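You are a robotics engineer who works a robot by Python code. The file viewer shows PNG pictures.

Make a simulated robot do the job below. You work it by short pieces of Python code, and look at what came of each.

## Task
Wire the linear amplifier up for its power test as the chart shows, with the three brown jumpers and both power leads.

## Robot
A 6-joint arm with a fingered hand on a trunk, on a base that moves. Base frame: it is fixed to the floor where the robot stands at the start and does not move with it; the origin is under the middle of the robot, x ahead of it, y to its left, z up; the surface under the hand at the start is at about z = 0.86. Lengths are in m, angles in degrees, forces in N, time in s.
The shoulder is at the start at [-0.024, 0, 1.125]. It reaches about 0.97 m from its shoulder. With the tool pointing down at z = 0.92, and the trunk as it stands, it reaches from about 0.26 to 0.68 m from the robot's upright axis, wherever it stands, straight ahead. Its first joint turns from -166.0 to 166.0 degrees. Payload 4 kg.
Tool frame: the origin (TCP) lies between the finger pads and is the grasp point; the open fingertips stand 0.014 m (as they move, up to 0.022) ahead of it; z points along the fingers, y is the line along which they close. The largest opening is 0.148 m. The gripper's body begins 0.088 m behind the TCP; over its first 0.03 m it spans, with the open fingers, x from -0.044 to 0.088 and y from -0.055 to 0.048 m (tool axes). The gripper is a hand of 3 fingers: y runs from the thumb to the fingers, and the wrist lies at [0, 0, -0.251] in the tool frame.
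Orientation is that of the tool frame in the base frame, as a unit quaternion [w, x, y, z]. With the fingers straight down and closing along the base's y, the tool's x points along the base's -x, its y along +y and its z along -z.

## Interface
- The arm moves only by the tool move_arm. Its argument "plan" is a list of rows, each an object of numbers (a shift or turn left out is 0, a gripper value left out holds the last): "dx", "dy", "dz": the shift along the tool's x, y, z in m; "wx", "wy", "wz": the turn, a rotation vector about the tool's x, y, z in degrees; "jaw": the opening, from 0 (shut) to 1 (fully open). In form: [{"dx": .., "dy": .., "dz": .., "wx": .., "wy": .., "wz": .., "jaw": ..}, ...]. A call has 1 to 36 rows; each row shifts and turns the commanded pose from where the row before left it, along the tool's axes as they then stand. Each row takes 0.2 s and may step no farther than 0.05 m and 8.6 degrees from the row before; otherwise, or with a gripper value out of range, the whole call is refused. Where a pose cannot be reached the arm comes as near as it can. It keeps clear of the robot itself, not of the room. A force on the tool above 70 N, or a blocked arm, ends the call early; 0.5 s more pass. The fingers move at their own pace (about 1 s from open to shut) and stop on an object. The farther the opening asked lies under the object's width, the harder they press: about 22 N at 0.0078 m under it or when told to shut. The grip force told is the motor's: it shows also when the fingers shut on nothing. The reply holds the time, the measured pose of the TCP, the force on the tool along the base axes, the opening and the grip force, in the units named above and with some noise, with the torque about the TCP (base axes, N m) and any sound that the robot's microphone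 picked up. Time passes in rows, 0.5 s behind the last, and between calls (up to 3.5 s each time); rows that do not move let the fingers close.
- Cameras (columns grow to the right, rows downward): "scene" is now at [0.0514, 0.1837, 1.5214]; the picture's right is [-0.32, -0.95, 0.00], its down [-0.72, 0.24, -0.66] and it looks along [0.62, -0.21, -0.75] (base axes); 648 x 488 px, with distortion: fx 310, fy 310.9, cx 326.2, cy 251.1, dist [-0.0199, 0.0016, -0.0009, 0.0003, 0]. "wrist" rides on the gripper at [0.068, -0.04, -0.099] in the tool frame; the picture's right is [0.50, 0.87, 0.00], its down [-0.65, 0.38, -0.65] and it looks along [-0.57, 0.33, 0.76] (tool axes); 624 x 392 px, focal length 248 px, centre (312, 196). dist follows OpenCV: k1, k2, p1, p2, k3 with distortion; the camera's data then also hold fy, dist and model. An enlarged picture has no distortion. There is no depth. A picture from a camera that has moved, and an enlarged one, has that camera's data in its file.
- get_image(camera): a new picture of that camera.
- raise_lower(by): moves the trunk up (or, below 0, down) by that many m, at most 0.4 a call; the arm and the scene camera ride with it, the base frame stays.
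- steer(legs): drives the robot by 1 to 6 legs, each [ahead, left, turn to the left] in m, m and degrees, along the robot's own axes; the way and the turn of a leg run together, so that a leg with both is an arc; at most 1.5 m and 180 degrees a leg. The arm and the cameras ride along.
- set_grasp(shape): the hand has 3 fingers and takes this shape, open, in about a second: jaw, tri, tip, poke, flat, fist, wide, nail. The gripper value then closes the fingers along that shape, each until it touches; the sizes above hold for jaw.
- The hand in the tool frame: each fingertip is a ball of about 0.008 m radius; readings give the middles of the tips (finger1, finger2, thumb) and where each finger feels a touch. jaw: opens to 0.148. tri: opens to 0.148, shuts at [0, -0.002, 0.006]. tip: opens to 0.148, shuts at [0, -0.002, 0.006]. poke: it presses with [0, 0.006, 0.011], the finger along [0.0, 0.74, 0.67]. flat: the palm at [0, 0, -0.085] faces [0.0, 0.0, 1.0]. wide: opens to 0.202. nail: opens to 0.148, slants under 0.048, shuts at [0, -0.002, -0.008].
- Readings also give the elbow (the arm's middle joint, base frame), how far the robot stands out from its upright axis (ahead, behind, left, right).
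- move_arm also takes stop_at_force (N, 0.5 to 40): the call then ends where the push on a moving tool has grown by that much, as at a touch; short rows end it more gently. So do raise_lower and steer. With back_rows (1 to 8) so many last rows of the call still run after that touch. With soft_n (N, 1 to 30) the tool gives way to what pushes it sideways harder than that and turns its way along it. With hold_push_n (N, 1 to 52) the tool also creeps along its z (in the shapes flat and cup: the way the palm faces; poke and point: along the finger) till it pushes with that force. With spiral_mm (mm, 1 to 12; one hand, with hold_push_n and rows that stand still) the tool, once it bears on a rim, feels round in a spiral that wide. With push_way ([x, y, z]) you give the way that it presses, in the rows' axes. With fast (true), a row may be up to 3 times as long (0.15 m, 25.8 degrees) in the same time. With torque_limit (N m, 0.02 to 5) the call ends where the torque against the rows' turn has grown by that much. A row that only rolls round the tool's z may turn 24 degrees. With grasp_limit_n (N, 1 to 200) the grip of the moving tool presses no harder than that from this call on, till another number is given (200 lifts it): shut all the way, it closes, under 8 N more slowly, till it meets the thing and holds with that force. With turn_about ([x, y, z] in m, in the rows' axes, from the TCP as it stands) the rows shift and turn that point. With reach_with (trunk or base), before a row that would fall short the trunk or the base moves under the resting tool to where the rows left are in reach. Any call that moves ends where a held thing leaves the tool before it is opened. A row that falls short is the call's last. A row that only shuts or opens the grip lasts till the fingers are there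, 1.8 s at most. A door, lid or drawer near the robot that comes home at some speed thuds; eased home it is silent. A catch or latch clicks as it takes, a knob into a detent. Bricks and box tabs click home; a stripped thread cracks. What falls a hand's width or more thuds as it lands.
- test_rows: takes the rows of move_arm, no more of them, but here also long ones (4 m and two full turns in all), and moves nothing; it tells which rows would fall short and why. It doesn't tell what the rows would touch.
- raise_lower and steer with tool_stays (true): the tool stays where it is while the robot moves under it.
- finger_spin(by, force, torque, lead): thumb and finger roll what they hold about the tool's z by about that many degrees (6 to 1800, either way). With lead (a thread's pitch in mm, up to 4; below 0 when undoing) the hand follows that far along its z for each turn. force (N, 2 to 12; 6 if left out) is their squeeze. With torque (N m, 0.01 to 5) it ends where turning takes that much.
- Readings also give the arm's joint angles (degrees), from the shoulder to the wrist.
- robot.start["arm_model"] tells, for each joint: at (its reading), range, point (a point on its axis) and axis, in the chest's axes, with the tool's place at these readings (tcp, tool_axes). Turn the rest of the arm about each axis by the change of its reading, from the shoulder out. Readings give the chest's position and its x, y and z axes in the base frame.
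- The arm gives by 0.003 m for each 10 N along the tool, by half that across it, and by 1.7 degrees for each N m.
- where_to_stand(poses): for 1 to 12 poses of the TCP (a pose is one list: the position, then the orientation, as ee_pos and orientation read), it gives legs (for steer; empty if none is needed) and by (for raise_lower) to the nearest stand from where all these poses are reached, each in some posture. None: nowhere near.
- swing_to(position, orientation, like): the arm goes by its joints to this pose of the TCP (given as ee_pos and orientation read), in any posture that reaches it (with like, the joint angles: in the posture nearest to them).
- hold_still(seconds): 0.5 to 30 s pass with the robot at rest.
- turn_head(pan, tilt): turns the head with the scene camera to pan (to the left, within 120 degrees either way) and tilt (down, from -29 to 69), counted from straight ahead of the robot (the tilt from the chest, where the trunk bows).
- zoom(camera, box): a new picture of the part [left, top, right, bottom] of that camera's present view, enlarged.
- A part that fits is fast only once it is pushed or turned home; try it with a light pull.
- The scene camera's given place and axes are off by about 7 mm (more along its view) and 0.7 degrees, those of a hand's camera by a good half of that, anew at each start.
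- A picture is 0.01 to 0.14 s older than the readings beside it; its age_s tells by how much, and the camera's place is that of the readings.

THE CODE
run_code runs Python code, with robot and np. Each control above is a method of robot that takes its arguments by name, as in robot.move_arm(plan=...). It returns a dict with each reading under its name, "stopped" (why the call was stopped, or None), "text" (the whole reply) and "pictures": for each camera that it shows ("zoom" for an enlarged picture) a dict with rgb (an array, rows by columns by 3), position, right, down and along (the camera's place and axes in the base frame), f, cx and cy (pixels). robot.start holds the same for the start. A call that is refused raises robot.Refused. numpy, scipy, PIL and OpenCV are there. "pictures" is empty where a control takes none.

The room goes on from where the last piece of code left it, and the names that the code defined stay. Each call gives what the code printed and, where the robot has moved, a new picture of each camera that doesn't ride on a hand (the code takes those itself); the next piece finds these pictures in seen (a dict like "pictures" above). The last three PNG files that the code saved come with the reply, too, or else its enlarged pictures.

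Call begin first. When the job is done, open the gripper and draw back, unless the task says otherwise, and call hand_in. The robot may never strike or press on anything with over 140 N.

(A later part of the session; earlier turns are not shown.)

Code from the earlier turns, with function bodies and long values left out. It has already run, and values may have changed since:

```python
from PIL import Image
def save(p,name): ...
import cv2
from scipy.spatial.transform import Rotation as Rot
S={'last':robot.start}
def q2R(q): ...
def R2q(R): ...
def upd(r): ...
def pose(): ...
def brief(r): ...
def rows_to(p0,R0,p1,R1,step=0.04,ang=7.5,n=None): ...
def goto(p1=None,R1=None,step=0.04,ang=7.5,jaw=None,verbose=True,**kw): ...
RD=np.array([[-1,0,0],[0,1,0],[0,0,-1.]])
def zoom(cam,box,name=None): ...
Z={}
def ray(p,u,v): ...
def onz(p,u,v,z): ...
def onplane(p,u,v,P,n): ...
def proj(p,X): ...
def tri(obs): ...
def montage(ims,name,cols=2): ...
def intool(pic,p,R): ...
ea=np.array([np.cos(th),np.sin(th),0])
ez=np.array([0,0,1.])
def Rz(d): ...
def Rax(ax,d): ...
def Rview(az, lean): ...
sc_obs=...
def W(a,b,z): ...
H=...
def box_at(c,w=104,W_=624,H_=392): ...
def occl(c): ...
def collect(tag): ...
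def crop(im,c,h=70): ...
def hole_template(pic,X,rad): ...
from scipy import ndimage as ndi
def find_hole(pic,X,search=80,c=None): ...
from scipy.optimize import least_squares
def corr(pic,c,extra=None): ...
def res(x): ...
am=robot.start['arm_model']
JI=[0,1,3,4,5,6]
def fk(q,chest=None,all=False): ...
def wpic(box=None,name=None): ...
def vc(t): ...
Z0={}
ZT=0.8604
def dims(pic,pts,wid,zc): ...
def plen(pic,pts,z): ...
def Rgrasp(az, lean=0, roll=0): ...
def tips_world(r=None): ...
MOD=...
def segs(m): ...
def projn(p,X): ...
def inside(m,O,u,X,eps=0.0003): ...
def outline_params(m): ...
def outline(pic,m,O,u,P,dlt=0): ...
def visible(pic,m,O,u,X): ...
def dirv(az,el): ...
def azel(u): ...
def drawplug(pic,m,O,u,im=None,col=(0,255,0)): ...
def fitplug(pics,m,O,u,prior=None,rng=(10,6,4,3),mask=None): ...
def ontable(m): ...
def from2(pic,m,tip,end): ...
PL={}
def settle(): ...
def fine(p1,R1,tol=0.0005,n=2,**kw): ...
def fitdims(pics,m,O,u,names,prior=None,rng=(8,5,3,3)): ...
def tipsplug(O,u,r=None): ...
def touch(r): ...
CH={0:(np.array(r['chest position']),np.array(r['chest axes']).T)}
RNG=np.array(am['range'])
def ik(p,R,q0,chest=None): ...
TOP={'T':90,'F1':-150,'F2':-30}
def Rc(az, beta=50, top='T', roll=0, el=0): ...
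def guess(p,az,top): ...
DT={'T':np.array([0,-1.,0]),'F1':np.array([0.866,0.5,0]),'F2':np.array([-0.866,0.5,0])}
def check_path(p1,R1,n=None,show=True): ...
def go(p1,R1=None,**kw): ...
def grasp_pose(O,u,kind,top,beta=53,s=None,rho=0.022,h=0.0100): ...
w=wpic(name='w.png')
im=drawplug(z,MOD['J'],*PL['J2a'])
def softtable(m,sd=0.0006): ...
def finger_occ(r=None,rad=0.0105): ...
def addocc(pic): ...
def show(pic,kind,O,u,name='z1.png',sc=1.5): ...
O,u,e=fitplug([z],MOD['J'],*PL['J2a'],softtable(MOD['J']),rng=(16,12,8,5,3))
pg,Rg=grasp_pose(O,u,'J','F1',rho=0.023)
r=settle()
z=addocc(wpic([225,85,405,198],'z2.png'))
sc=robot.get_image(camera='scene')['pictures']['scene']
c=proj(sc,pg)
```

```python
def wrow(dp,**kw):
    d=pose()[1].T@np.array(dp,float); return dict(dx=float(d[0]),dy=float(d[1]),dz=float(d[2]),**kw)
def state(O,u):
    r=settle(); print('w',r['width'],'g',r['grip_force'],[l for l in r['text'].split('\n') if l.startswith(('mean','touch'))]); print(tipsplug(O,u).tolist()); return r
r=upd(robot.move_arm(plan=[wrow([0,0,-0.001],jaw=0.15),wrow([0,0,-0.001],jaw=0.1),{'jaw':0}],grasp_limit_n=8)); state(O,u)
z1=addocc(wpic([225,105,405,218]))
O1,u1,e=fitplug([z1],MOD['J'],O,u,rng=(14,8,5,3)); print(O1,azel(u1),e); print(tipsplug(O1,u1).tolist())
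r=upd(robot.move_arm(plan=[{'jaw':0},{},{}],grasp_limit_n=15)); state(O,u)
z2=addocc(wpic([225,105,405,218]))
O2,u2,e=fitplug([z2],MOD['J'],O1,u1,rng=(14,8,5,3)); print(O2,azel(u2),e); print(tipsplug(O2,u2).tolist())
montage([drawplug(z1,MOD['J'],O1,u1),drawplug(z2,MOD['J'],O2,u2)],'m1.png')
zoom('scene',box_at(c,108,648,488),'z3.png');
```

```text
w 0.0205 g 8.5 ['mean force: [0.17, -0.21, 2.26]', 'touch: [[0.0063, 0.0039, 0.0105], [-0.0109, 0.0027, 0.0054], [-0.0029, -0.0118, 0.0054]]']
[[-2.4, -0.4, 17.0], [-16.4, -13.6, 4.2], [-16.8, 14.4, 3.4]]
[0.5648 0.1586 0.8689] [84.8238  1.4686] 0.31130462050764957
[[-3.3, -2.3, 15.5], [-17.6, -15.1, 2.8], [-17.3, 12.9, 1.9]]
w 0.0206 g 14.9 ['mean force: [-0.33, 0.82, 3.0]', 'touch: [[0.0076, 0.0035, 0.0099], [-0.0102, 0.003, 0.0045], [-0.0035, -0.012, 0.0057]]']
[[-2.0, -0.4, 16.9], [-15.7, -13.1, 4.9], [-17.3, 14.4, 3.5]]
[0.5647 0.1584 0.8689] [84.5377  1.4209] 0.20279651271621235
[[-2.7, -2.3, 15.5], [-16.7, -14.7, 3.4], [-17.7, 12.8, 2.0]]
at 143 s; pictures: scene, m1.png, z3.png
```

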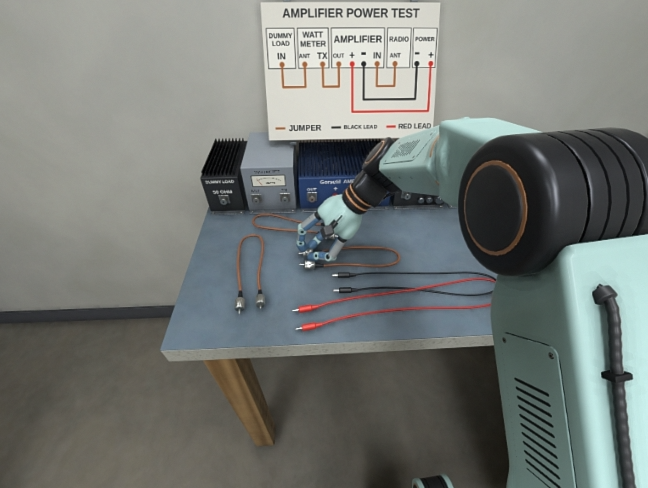

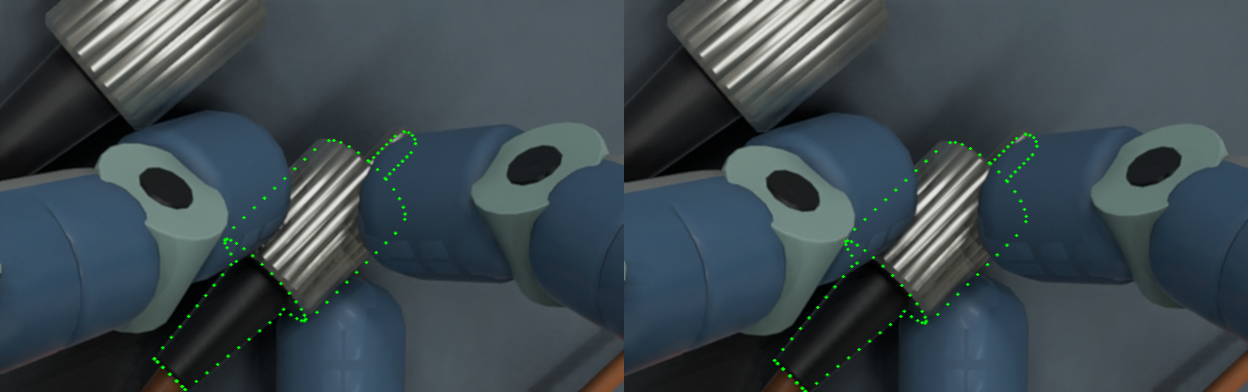

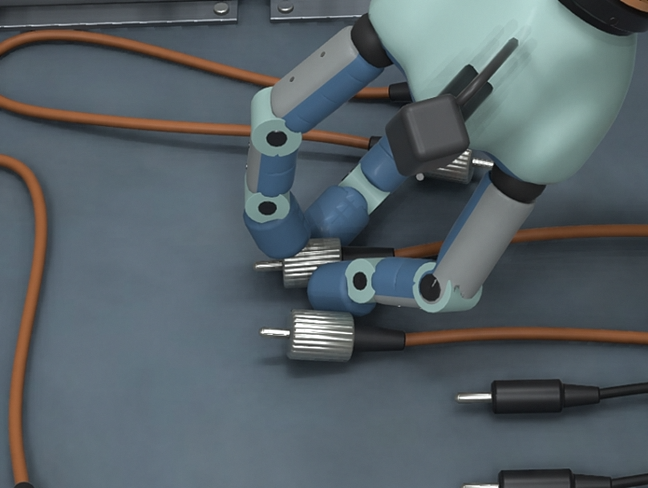

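```python
IH={}
def set_inhand(O,u):
    p,R=pose(); IH['O']=R.T@(O-p); IH['u']=R.T@u
def inhand():
    p,R=pose(); return p+R@IH['O'],R@IH['u']
def look_inhand(kind,box=(215,95,425,227),rng=(14,8,5,3),name='z1.png',prior=None):
    z=addocc(wpic(list(box))); O,u=inhand()
    O1,u1,e=fitplug([z],MOD[kind],O,u,prior,rng=rng); p,R=pose()
    print('in hand O',np.round(R.T@(O1-p)*1000,1),'u',np.round(R.T@u1,3),'moved',np.round(np.linalg.norm(O1-O)*1000,1),'mm',np.round(np.degrees(np.arccos(np.clip(u@u1,-1,1))),1),'deg; azel',np.round(azel(u1),1),'e',round(e,2))
    set_inhand(O1,u1)
    if name: show(z,kind,O1,u1,name)
    return z
def szoom(X=None,w=108,name='z3.png'):
    X=pose()[0] if X is None else X
    sc=robot.get_image(camera='scene')['pictures']['scene']; return zoom('scene',box_at(proj(sc,X),w,648,488),name)
set_inhand(O2,u2); print(IH)
r=goto(pose()[0]+[0,0,0.012],step=0.003); state(*inhand()); z=look_inhand('J',name=None)
r=goto(pose()[0]+[0,0,0.03],step=0.006); state(*inhand()); z=look_inhand('J')
szoom(w=140);
```

```text
{'O': array([0.0052, 0.0003, 0.0169]), 'u': array([0.7123, 0.3934, 0.5813])}
t 144.3 pos [0.5649, 0.1443, 0.8916] q [-0.144, 0.519, 0.793, 0.283] F [1.0, 0.4, -0.3] T [0.02, 0.02, 0.01] w 0.0203 g 10.6 stop None
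    ['touch: [[0.0075, 0.0031, 0.0101], [-0.0103, 0.0017, 0.0059], [-0.003, -0.0134, 0.006]]', "joints allow a turn about the tool's z of: [210.0, -120.0]"]
w 0.02 g 10.3 ['mean force: [0.17, -0.06, -0.47]', 'touch: [[0.0074, 0.0036, 0.0112], [-0.0113, 0.0022, 0.0057], [-0.0029, -0.0118, 0.006]]']
[[-2.5, -2.7, 14.4], [-17.6, -15.0, 2.1], [-17.7, 12.7, 1.9]]
in hand O [ 3.6 -0.8 15.9] u [0.731 0.415 0.542] moved 2.1 mm 2.8 deg; azel [84.   4.2] e 0.29
t 146.0 pos [0.5645, 0.1442, 0.9044] q [-0.144, 0.519, 0.793, 0.283] F [-0.1, 0.5, 0.0] T [0.0, 0.04, -0.01] w 0.0048 g 0.0 stop stopped in row 4: the held thing left the tool; the commanded pose is now the measured one
    ["joints allow a turn about the tool's z of: [210.0, -120.0]", 'stopped in row 4: the held thing left the tool; the commanded pose is now the measured one']
w 0.0 g 15.4 ['mean force: [0.1, -0.04, 0.08]']
[[-1.3, -3.0, 10.5], [-9.9, -7.5, 4.3], [-11.5, 3.1, 5.4]]
in hand O [ 8.5 -6.9  4.5] u [0.745 0.438 0.503] moved 13.8 mm 2.7 deg; azel [83.2  6.8] e 0.24
at 146 s; pictures: scene, z1.png, z3.png
```

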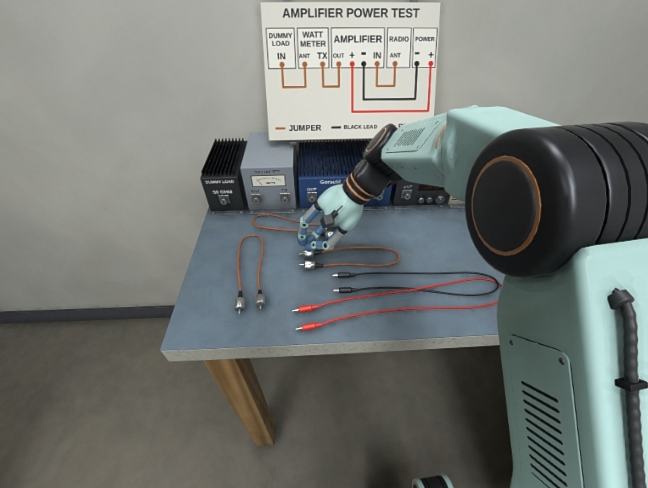

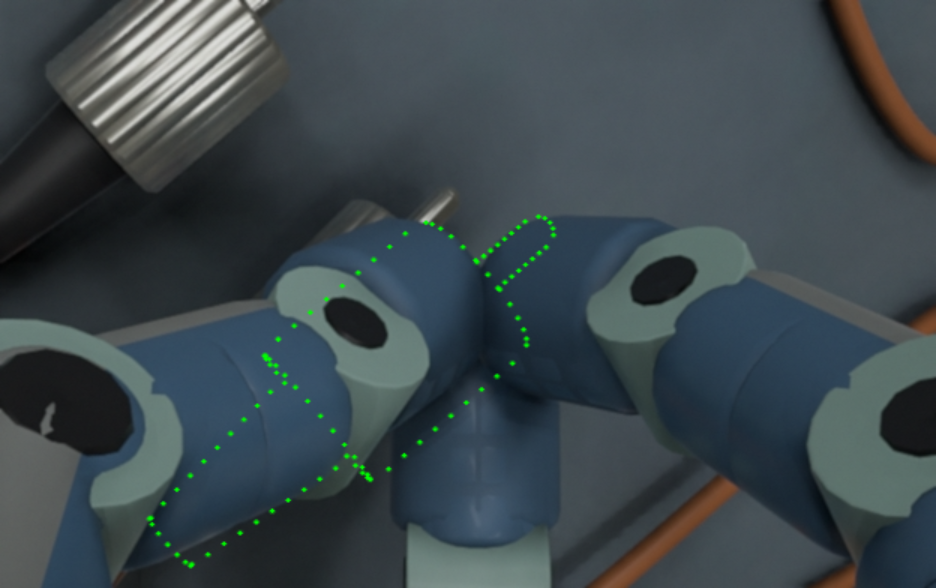

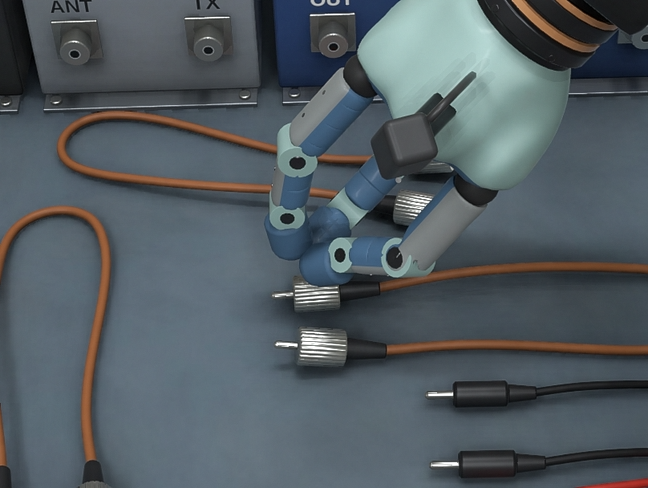

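```python
def view_plug(key,kind,top,beta,back=0.035,jaw=0.45,rng=(20,14,8,5,3),name='z1.png',up=0.005):
    O,u=PL[key]; pg,Rg=grasp_pose(O,u,kind,top,beta)
    r=fine(pg-Rg[:,2]*back+[0,0,up],Rg,jaw=jaw,n=1)
    w=wpic(); z=addocc(wpic(box_at(proj(w,O-0.015*u),170)))
    O,u,e=fitplug([z],MOD[kind],O,u,softtable(MOD[kind]),rng=rng); print(key,O,azel(u),round(e,2),r['joint angles']); PL[key]=(O,u)
    if name: show(z,kind,O,u,name)
    return z
go(pose()[0]+[0,0,0.02])
PL['J2a']=(O2,u2)
z=view_plug('J2a','J','F1',40,up=0.012)
```

```text
J2a [0.5636 0.1584 0.868 ] [86.2674  1.527 ] 0.35 [8.0, 27.7, 0.0, 82.5, 55.3, 72.3, -57.5]
at 150 s; pictures: scene, z1.png
```

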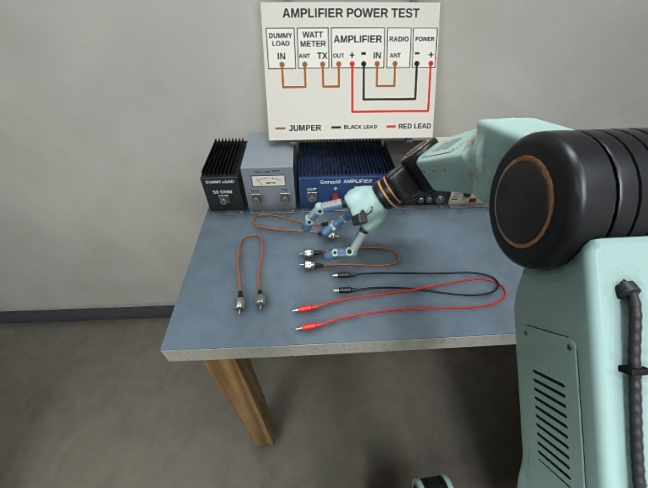

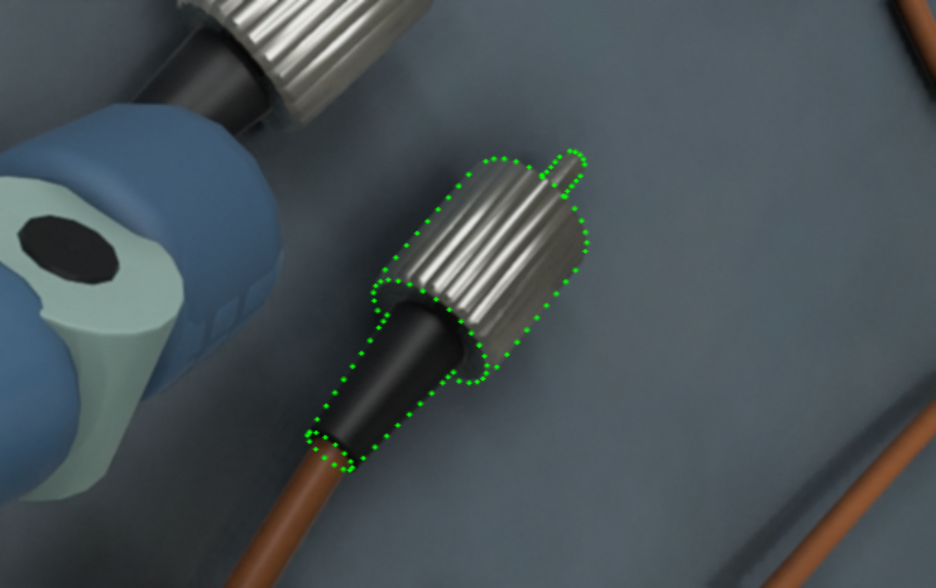

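```python
O,u=PL['J2a']; pg,Rg=grasp_pose(O,u,'J','F1',40,s=-0.015,rho=0.022)
r=upd(robot.move_arm(plan=[{'jaw':0.185}]))
r=fine(pg+[0,0,0.018]-0.005*u,Rg); print(tipsplug(O,u).tolist())
r=goto(pg-[0,0,0.002],Rg,step=0.002,stop_at_force=4); state(O,u)
ims=[wpic([225,105,405,218])['rgb']]
for j in (0.15,0.12):
    r=upd(robot.move_arm(plan=[wrow([0,0,-0.001],jaw=j),{}],grasp_limit_n=15)); state(O,u); ims.append(wpic([225,105,405,218])['rgb'])
montage(ims,'m1.png'); szoom();
```

```text
[[1.1, 1.4, 44.4], [-20.1, -16.5, 21.1], [-20.6, 19.7, 20.7]]
t 156.7 pos [0.564, 0.1456, 0.881] q [-0.199, 0.479, 0.769, 0.373] F [-0.3, 0.6, 2.8] T [0.04, 0.07, -0.02] w 0.026 g 0.0 stop None
    ['touch: [-, -, [-0.0048, -0.0215, 0.0148]]', "joints allow a turn about the tool's z of: [230.0, -110.0]"]
w 0.0276 g 0.0 ['mean force: [-0.43, 0.72, 2.51]', 'touch: [-, [-0.0264, 0.009, 0.0102], [-0.0048, -0.0216, 0.0135]]']
[[6.9, -1.4, 24.8], [-14.4, -19.2, 1.6], [-15.4, 15.6, 0.8]]
w 0.025 g 3.6 ['mean force: [0.16, -0.08, 0.48]', 'touch: [-, [-0.0114, 0.0032, 0.0053], [-0.0042, -0.0158, 0.0069]]']
[[0.8, -1.9, 20.2], [-13.9, -17.2, 0.9], [-14.5, 14.2, 1.3]]
w 0.0218 g 8.0 ['mean force: [-0.6, 0.12, 1.43]', 'touch: [[0.0051, 0.003, 0.0104], [-0.0097, 0.0027, 0.0054], [-0.0026, -0.0144, 0.0061]]']
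[[-4.7, -2.8, 16.6], [-14.0, -14.9, 2.5], [-13.9, 13.0, 1.7]]
at 160 s; pictures: scene, m1.png, z3.png
```

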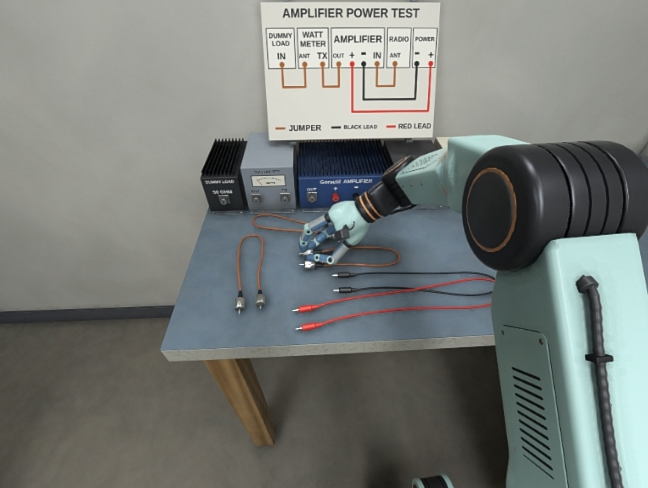

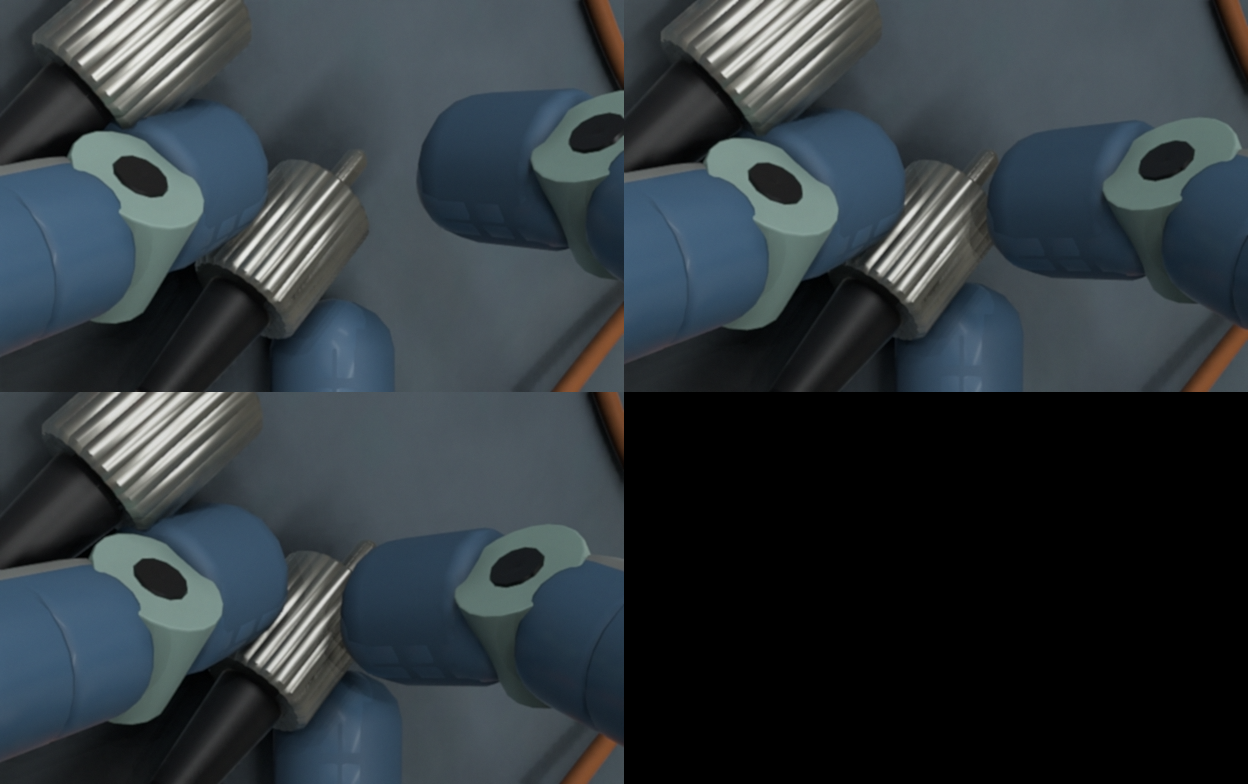

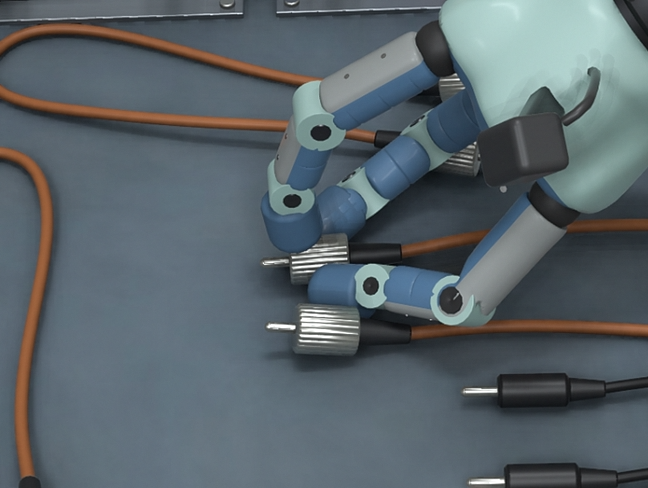

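```python
def contacts(r=None):
    r=r or S['last']; out=[]
    O,u=inhand(); p,R=pose(); l=np.cross(ez,u); l/=np.linalg.norm(l); v=np.cross(u,l)
    for t in (r.get('touch') or []):
        if t is None or isinstance(t,str): out.append(None); continue
        d=p+R@np.array(t)-O; out.append(np.round(np.array([d@u,d@l,d@v])*1000,1).tolist())
    return out
set_inhand(O,u); z=look_inhand('J',name=None); print(contacts(), S['last']['fingertips'])
r=upd(robot.move_arm(plan=[wrow([0,0,-0.0005],jaw=0.10),{}])); state(*inhand()); z=look_inhand('J',name=None); print(contacts())
r=goto(pose()[0]+[0,0,0.007],step=0.002,verbose=False)
for i in range(4):
    state(*inhand()); z=look_inhand('J'); print(contacts(),inhand()[0]); upd(robot.hold_still(seconds=2))
```

```text
in hand O [ 2.  -0.5 16.2] u [0.595 0.351 0.724] moved 1.6 mm 2.2 deg; azel [85.7  3.7] e 0.5
[[-1.2, -1.5, 7.2], [-13.7, -8.7, 1.3], [-15.0, 9.6, -0.9]] [[0.0075, 0.0056, 0.002], [-0.013, 0.0077, 0.0044], [0.0004, -0.0168, 0.0049]]
w 0.0215 g 15.3 ['mean force: [0.09, 0.5, 2.74]', 'touch: [[0.0046, 0.0034, 0.0102], [-0.0107, 0.0043, 0.005], [-0.0027, -0.0116, 0.0037]]']
[[-5.0, -2.6, 15.5], [-14.0, -14.8, 3.0], [-16.5, 12.0, 1.5]]
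in hand O [ 0.9 -0.4 16.9] u [0.612 0.351 0.709] moved 1.3 mm 1.3 deg; azel [86.3  4.9] e 0.6
[[-1.1, -1.5, 8.3], [-13.8, -9.9, 2.9], [-15.4, 7.9, 3.1]]
w 0.022 g 10.4 ['mean force: [-0.21, 0.06, -0.49]', 'touch: [[0.0041, 0.0004, 0.009], [-0.0104, 0.0025, 0.0049], [-0.0023, -0.0127, 0.0051]]']
[[-5.4, -1.7, 16.1], [-14.2, -14.3, 3.6], [-14.4, 14.1, 2.7]]
in hand O [ 0.3 -0.8 15.5] u [0.523 0.341 0.781] moved 1.5 mm 6.6 deg; azel [84.1 -1.4] e 0.52
[[-2.7, 0.8, 7.1], [-12.8, -8.6, 0.7], [-13.5, 8.6, 0.1]] [0.5652 0.1573 0.8752]
w 0.0215 g 10.5 ['mean force: [0.06, 0.08, -0.49]', 'touch: [[0.004, 0.0032, 0.01], [-0.0102, 0.0026, 0.0048], [-0.003, -0.0124, 0.0051]]']
[[-5.6, -1.2, 14.6], [-12.6, -15.2, 1.0], [-13.8, 13.7, 0.8]]
in hand O [ 0.4 -0.5 15.4] u [0.532 0.345 0.773] moved 0.3 mm 0.7 deg; azel [84.1 -0.7] e 0.59
[[-1.0, -1.4, 7.3], [-12.8, -8.4, 0.8], [-13.9, 8.1, -0.4]] [0.5654 0.1574 0.8755]
w 0.0212 g 10.6 ['mean force: [0.36, 0.04, -0.39]', 'touch: [[0.0043, 0.0024, 0.0093], [-0.0094, 0.0024, 0.005], [-0.0031, -0.0126, 0.0044]]']
[[-4.1, -1.7, 14.6], [-12.0, -14.2, 1.0], [-13.8, 13.8, 0.7]]
in hand O [ 0.6 -0.4 15.1] u [0.534 0.352 0.768] moved 0.4 mm 0.5 deg; azel [83.9 -0.3] e 0.65
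[[-1.5, -0.6, 7.3], [-12.1, -7.8, 0.9], [-14.5, 8.2, -0.3]] [0.5654 0.1573 0.8758]
w 0.0212 g 11.2 ['mean force: [0.16, 0.1, -0.21]', 'touch: [[0.0041, 0.0035, 0.0091], [-0.0094, 0.0029, 0.0046], [-0.0035, -0.012, 0.0052]]']
[[-3.9, -1.7, 14.3], [-11.8, -14.2, 0.7], [-13.8, 13.8, 0.5]]
in hand O [ 0.5 -0.4 15.1] u [0.534 0.352 0.769] moved 0.0 mm 0.1 deg; azel [83.9 -0.4] e 0.69
[[-1.4, -1.6, 7.7], [-12.2, -8.3, 1.4], [-13.9, 7.5, -0.8]] [0.5654 0.1573 0.8758]
at 173 s; pictures: scene, z1.png
```

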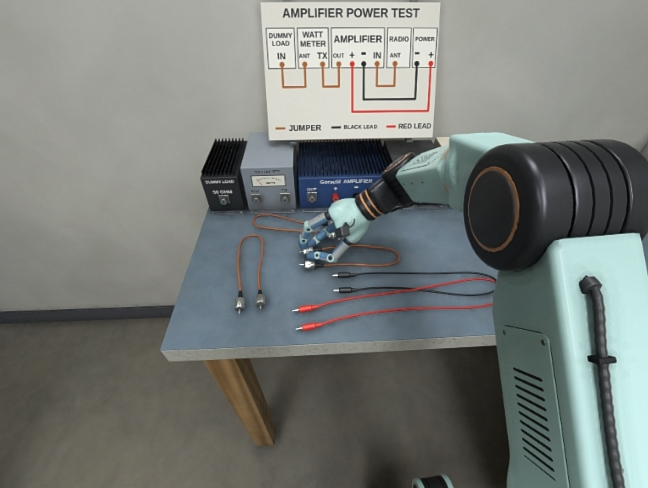

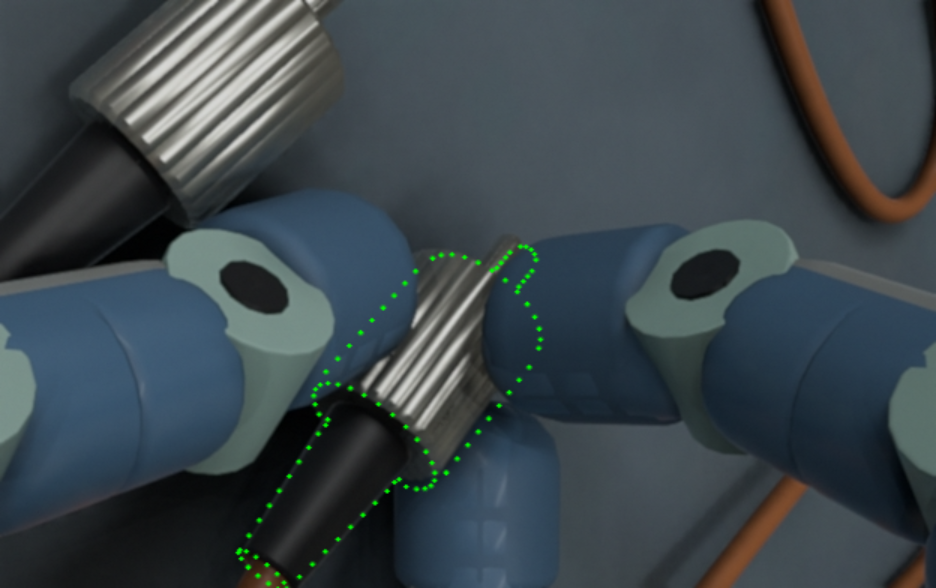

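```python
SO=[]
for k,(zk,u_,v_) in sc_obs.items():
    c,sc_,rad,el=find_hole(Z[zk],H[k],search=3,c=np.array([u_,v_],float)); SO.append((Z[zk],H[k],c,k,sc_))
sc=robot.get_image(camera='scene')['pictures']['scene']
zz=[]
for ks in (['DL','WA','WT'],['AO'],['PP']):
    z=zoom('scene',box_at(proj(sc,np.mean([H[k] for k in ks],0)),108,648,488)); im=z['rgb'].copy()
    for k in ks:
        c,sc_,rad,el=find_hole(z,H[k],search=28); cv2.ellipse(im,el,(0,255,0),1); print(k,c,sc_)
        if sc_>25: SO.append((z,H[k],c,k,sc_))
    zz.append(im)
def calib_scene():
    def f(c): return np.concatenate([(proj(corr(p,c),X)-uv)/1.0 for p,X,uv,k,s in SO]+[c[:3]/0.007,c[3:]/0.012])
    so=least_squares(f,np.zeros(6),x_scale=0.001,loss='soft_l1'); print(so.x[:3],np.degrees(so.x[3:]),np.sqrt(np.diag(np.linalg.inv(so.jac.T@so.jac))),np.round(so.fun[:-6].reshape(-1,2),1).tolist()); return so.x
SC=calib_scene()
def szoom(X=None,w=108,name='z3.png'):
    X=pose()[0] if X is None else X
    sc=corr(robot.get_image(camera='scene')['pictures']['scene'],SC); return corr(zoom('scene',box_at(proj(sc,X),w,648,488),name),SC)
s=szoom(name=None); im=drawplug(s,MOD['J'],*inhand()); drawplug(s,MOD['J'],*PL['J2b'],im)
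montage(zz,'m1.png'); Image.fromarray(cv2.resize(im[120:360,162:486],None,fx=3,fy=3,interpolation=cv2.INTER_CUBIC)).save('z1.png')
```

```text
DL [129.1986 237.0425] 75.98508274358808
WA [325.0684 231.6389] 80.87256007623158
WT [497.7918 226.7746] 81.2356517421852
AO [317.9116 233.6091] 76.87441226397165
PP [320.5242 232.9832] 0.5004040825797775
[-0.0066 -0.0026  0.0001] [-0.5015  0.7443  0.0343] [0.0019 0.0023 0.001  0.0026 0.0021 0.0011] [[0.0, 0.1], [0.3, 0.0], [0.5, 0.0], [0.5, 0.0], [0.5, -0.1], [0.6, -0.2], [0.6, -0.1], [0.6, 0.0], [-0.4, 0.3], [-0.8, 0.3], [-0.9, 0.0], [-0.4, -0.1], [-0.3, -0.1], [-0.1, -0.2]]
at 173 s; pictures: m1.png, z1.png
```

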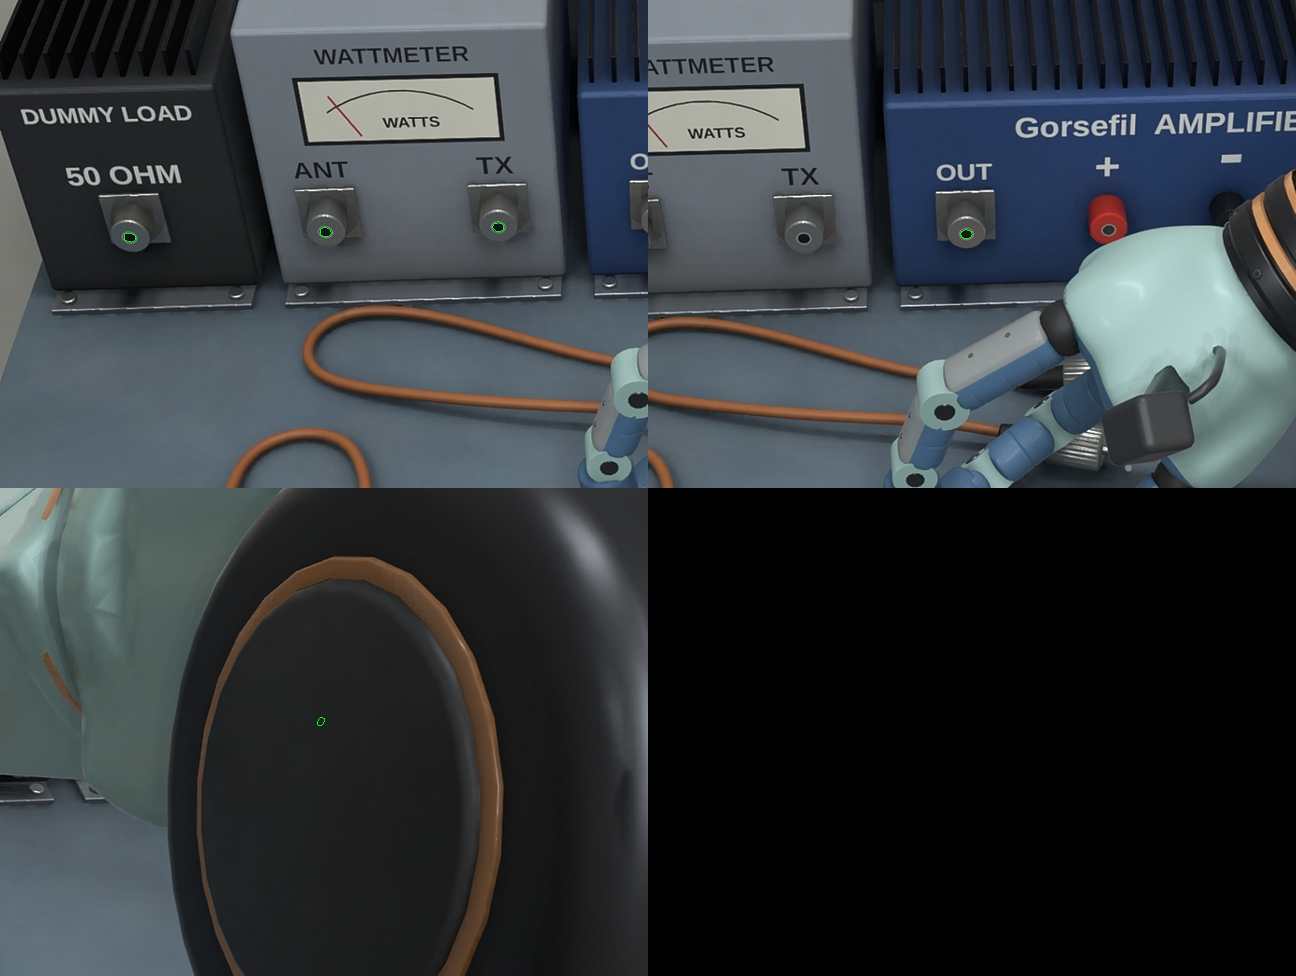

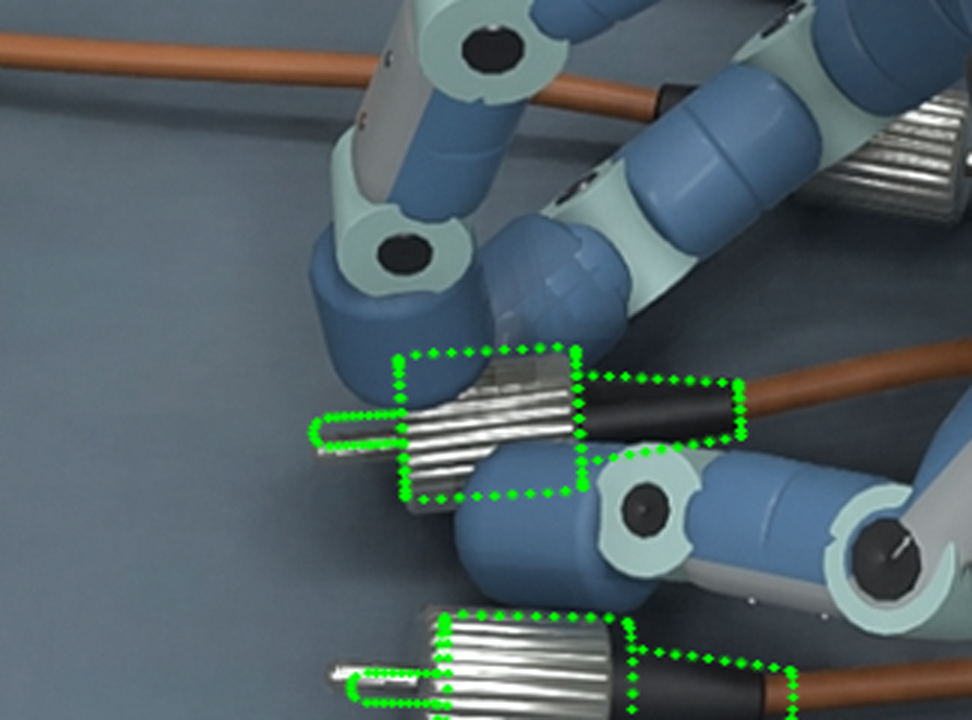

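```python
r=goto(pose()[0]+[0,0,0.012],step=0.003,verbose=False); state(*inhand())
z=addocc(wpic([235,115,395,216]))
def chroma(im):
    g=ndi.gaussian_filter(im.astype(float),(1,1,0)); return (g[...,0]-g[...,2])/(g.sum(2)+30)
ch=np.clip(128+chroma(z['rgb'])*1200,0,255).astype(np.uint8)
lg=(255*(z['rgb']/255.)**0.55).astype(np.uint8)
s=szoom(name=None); im=drawplug(s,MOD['J'],*inhand())
montage([lg,np.dstack([ch]*3),drawplug(z,MOD['J'],*inhand()),cv2.resize(im[146:342,168:480],None,fx=2,fy=2,interpolation=cv2.INTER_CUBIC)],'m1.png')
```

```text
w 0.0222 g 10.5 ['mean force: [0.09, 0.1, -0.19]', 'touch: [[0.0036, 0.0015, 0.0071], [-0.011, 0.0038, 0.0046], [-0.0022, -0.012, 0.0047]]']
[[-4.0, -0.7, 15.4], [-11.7, -14.2, 0.6], [-14.4, 13.8, 0.4]]
at 175 s; pictures: scene, m1.png
```

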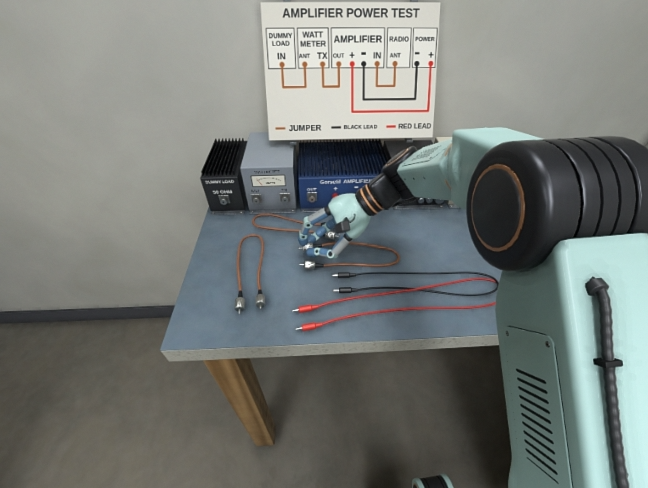

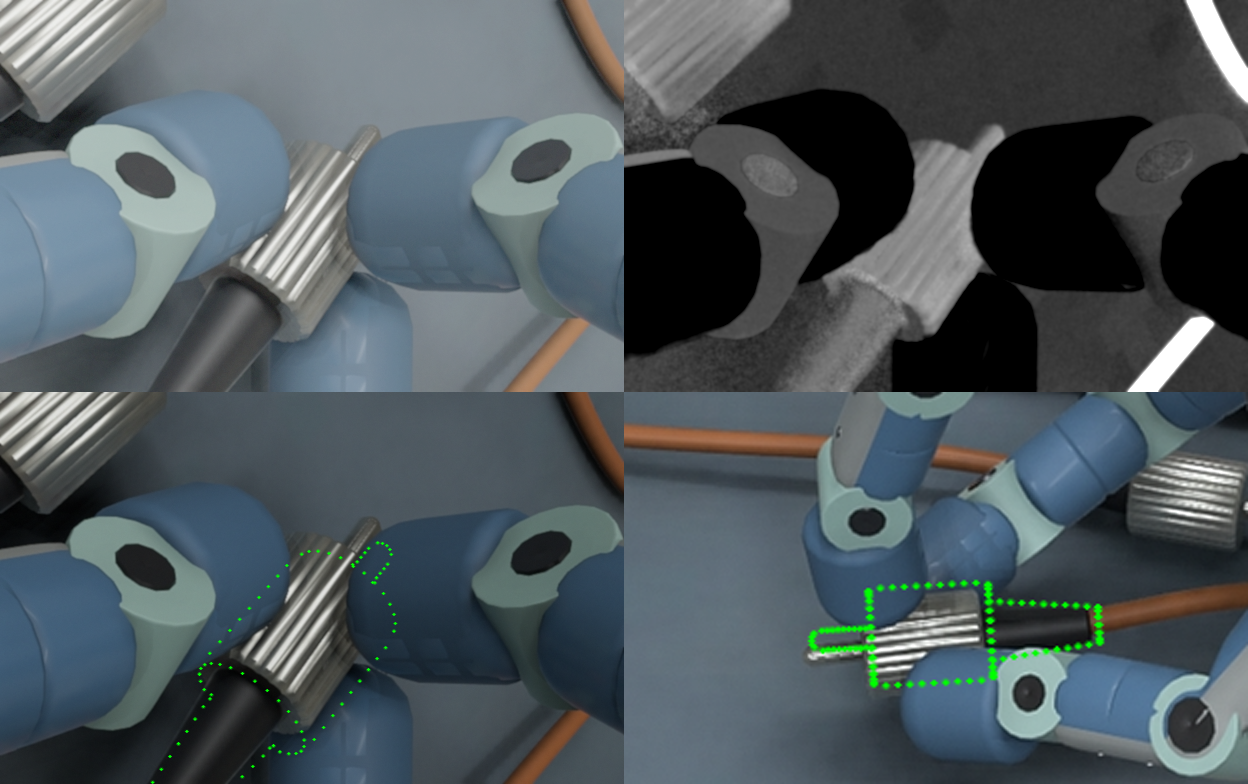

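```python
def feats(pic,kind):
    if ('ft',kind) not in pic:
        g=ndi.gaussian_filter(pic['rgb'].astype(float),(1,1,0)); s=g.sum(2)+30
        pic['ft',kind]=((g[...,0]-g[...,2])/s*900, np.log(s)*90)
    return pic['ft',kind]
def fitplug(pics,m,O,u,prior=None,rng=(10,6,4,3),keys=(),shift=None):
    # keys: (index of picture, s along the axis, u, v); shift: sd in px of a free shift of each picture
    P=outline_params(m); n_=len(pics); x=np.concatenate([O*1000,azel(u),np.zeros(2*n_)]); shift=shift or [0.01]*n_
    metal=m['R']>0.008
    def extra(x,O,u):
        sh=x[5:].reshape(-1,2); out=[(sh/np.array(shift)[:,None]).ravel()]
        for i,s,a,b in keys: out.append((proj(pics[i],O+s*u)+sh[i]-[a,b])/0.7)
        if prior: out.append(prior(O,u))
        return out
    if keys:
        x0=x.copy()
        x=least_squares(lambda x:np.concatenate(extra(x,x[:3]/1000,dirv(*x[3:5]))+[(x-x0)[:5]/np.array([3,3,3,8,8])]),x).x
    for R_ in rng:
        O=x[:3]/1000;u=dirv(*x[3:5]); data=[]
        for pic,sh in zip(pics,x[5:].reshape(-1,2)):
            ch,lu=feats(pic,0)
            X=outline(pic,m,O,u,P); vis=visible(pic,m,O,u,X)
            a=projn(pic,X); t=projn(pic,outline(pic,m,O,u,P,1))-a; a=a+sh; t/=np.linalg.norm(t,axis=1)[:,None]+1e-9; n=np.stack([-t[:,1],t[:,0]],1)
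            vis&=(a[:,0]>3)&(a[:,0]<ch.shape[1]-4)&(a[:,1]>3)&(a[:,1]<ch.shape[0]-4)
            if pic.get('occ') is not None: vis&=~pic['occ'](X)
            pxmm=pic['f']/((O-pic['position'])@pic['along'])/1000; RR=max(2,R_*min(1,pxmm/5))
            s=np.arange(-RR,RR+.01,0.25); tg=[];ww=[]
            for ai,ni,ti,pp in zip(a[vis],n[vis],t[vis],P[vis]):
                v=np.mean([[ndi.map_coordinates(g,[ai[1]+s*ni[1]+o*ti[1],ai[0]+s*ni[0]+o*ti[0]],order=1,mode='nearest') for g in (ch,lu)] for o in (-2,0,2)],0)
                shiny=pp[1]>0 or (metal and pp[1]>-m['L']+1e-5)
                d=np.linalg.norm(np.gradient(v,axis=1)*np.array([[1.0],[0.1 if shiny else 1.0]]),axis=0)*4
                sc=np.minimum(d,12+0.1*d)*np.exp(-0.5*(s/RR/0.9)**2); j=sc.argmax(); tg.append(ai+s[j]*ni); ww.append(min(1,d[j]/8))
            data.append((pic,P[vis],n[vis],np.array(tg).reshape(-1,2),np.array(ww)))
        def f(x):
            O=x[:3]/1000;u=dirv(*x[3:5])
            out=[((projn(pic,outline(pic,m,O,u,Pv))+sh-tg)*n).sum(1)*ww/1.5 for (pic,Pv,n,tg,ww),sh in zip(data,x[5:].reshape(-1,2))]
            return np.concatenate(out+extra(x,O,u))
        so=least_squares(f,x,loss='soft_l1',f_scale=0.8); x=so.x
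    S['shift']=x[5:].reshape(-1,2)
    return x[:3]/1000,dirv(*x[3:5]),float(np.median(np.abs(so.fun))*1.5)
z=addocc(wpic([215,105,415,231]))
O,u=inhand(); O=O+0.002*u-[0,0,0.002]; u=dirv(84,-5)
O,u,e=fitplug([z],MOD['J'],O,u,rng=(14,8,5,3)); print(O,azel(u),e)
addocc(s); O,u,e=fitplug([z,s],MOD['J'],O,u,rng=(8,5,3),shift=[0.01,2]); print(O,azel(u),e,S['shift']); set_inhand(O,u); print(IH,contacts())
im=drawplug(s,MOD['J'],O,u); ims=[drawplug(z,MOD['J'],O,u),cv2.resize(im[146:342,168:480],None,fx=2,fy=2,interpolation=cv2.INTER_CUBIC)]
for i in range(2):
    upd(robot.hold_still(seconds=5)); state(*inhand()); z=look_inhand('J',box=(215,105,415,231),name=None,rng=(8,5,3)); print(contacts()); ims.append(drawplug(z,MOD['J'],*inhand()))
montage(ims,'m1.png')
```

```text
[0.5655 0.1582 0.8876] [86.953   4.0973] 0.5016880021104853
[0.5654 0.1581 0.8879] [86.7932  4.1794] 0.37571378246845166 [[-0.     -0.    ]
 [ 0.4624 -1.849 ]]
{'O': array([ 0.0028, -0.0004,  0.0163]), 'u': array([0.6103, 0.3405, 0.7153])} [[-5.4, -1.2, 7.6], [-15.3, -10.4, 1.2], [-15.3, 7.7, 0.9]]
w 0.0219 g 10.7 ['mean force: [-0.02, -0.19, -0.26]', 'touch: [[0.0032, 0.0032, 0.0066], [-0.0097, 0.003, 0.004], [-0.0024, -0.0112, 0.0042]]']
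[[-5.6, -2.9, 15.0], [-15.1, -15.5, 1.4], [-15.7, 13.4, 1.0]]
in hand O [ 2.9 -0.6 16.2] u [0.62  0.339 0.707] moved 0.3 mm 0.7 deg; azel [87.1  5. ] e 0.41
[[-5.3, -3.0, 8.3], [-15.2, -9.2, 2.2], [-15.3, 6.8, 1.5]]
w 0.0223 g 10.5 ['mean force: [-0.2, 0.36, -0.83]', 'touch: [[0.0048, 0.0032, 0.0093], [-0.0102, 0.0025, 0.0035], [-0.0026, -0.0135, 0.004]]']
[[-5.7, -2.7, 15.0], [-15.2, -15.7, 1.5], [-16.4, 14.3, 0.9]]
in hand O [ 2.9 -0.9 16.2] u [0.624 0.346 0.7  ] moved 0.3 mm 0.6 deg; azel [86.8  5.5] e 0.51
[[-2.2, -2.6, 7.5], [-15.9, -9.3, 2.3], [-16.3, 8.4, 0.9]]
at 186 s; pictures: scene, m1.png
```

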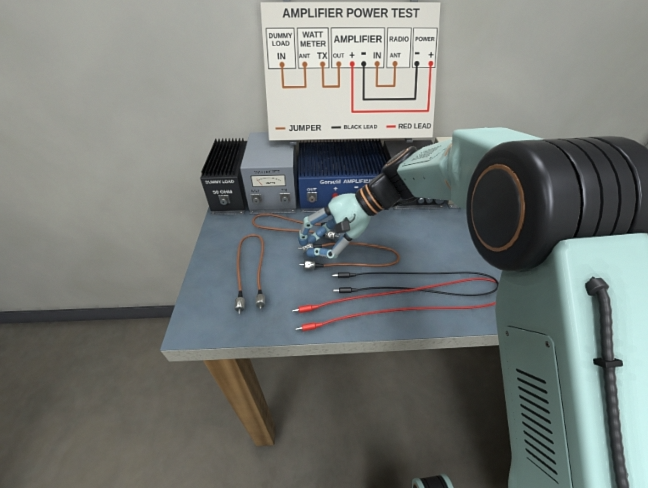

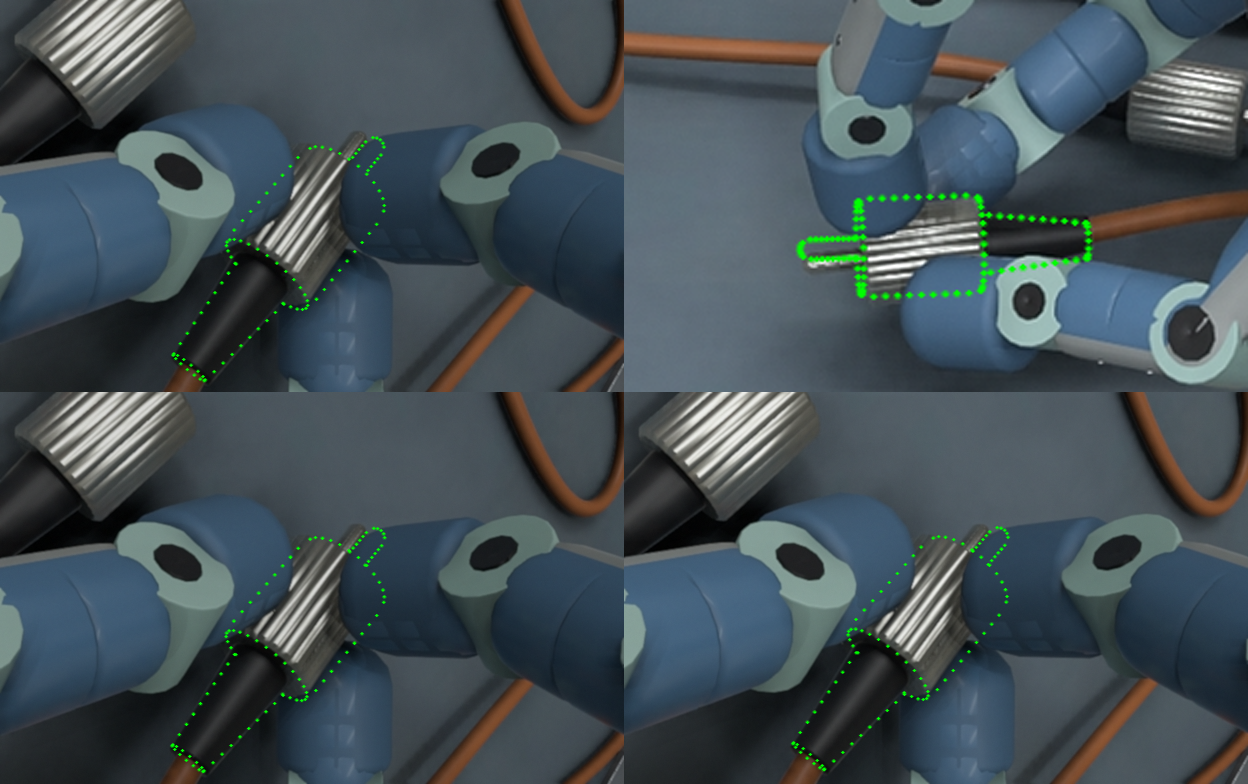

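```python
def big(pic,name,sc=2,gamma=0.55,plug=None,crop_=None):
    im=(255*(pic['rgb']/255.)**gamma).astype(np.uint8); im=cv2.resize(im,None,fx=sc,fy=sc,interpolation=cv2.INTER_CUBIC)
    q=dict(pic,rgb=im,f=pic['f']*sc,cx=(pic['cx']+.5)*sc-.5,cy=(pic['cy']+.5)*sc-.5); q={k:v for k,v in q.items() if not isinstance(k,tuple)}
    if crop_: 
        x0,y0,x1,y1=[int(c*sc) for c in crop_]; q['rgb']=im=np.ascontiguousarray(im[y0:y1,x0:x1]); q['cx']-=x0; q['cy']-=y0
    out=drawplug(q,MOD[plug[0]],plug[1],plug[2]) if plug else im
    if name: Image.fromarray(out).save(name)
    q['drawn']=out
    return q
z=addocc(wpic([235,130,395,231])); zb=big(z,'z1.png',2)
s=addocc(szoom(name=None)); sb=big(s,'z2.png',5,crop_=(234,200,434,320),gamma=0.8)
```

```text
at 186 s; pictures: z1.png, z2.png
```

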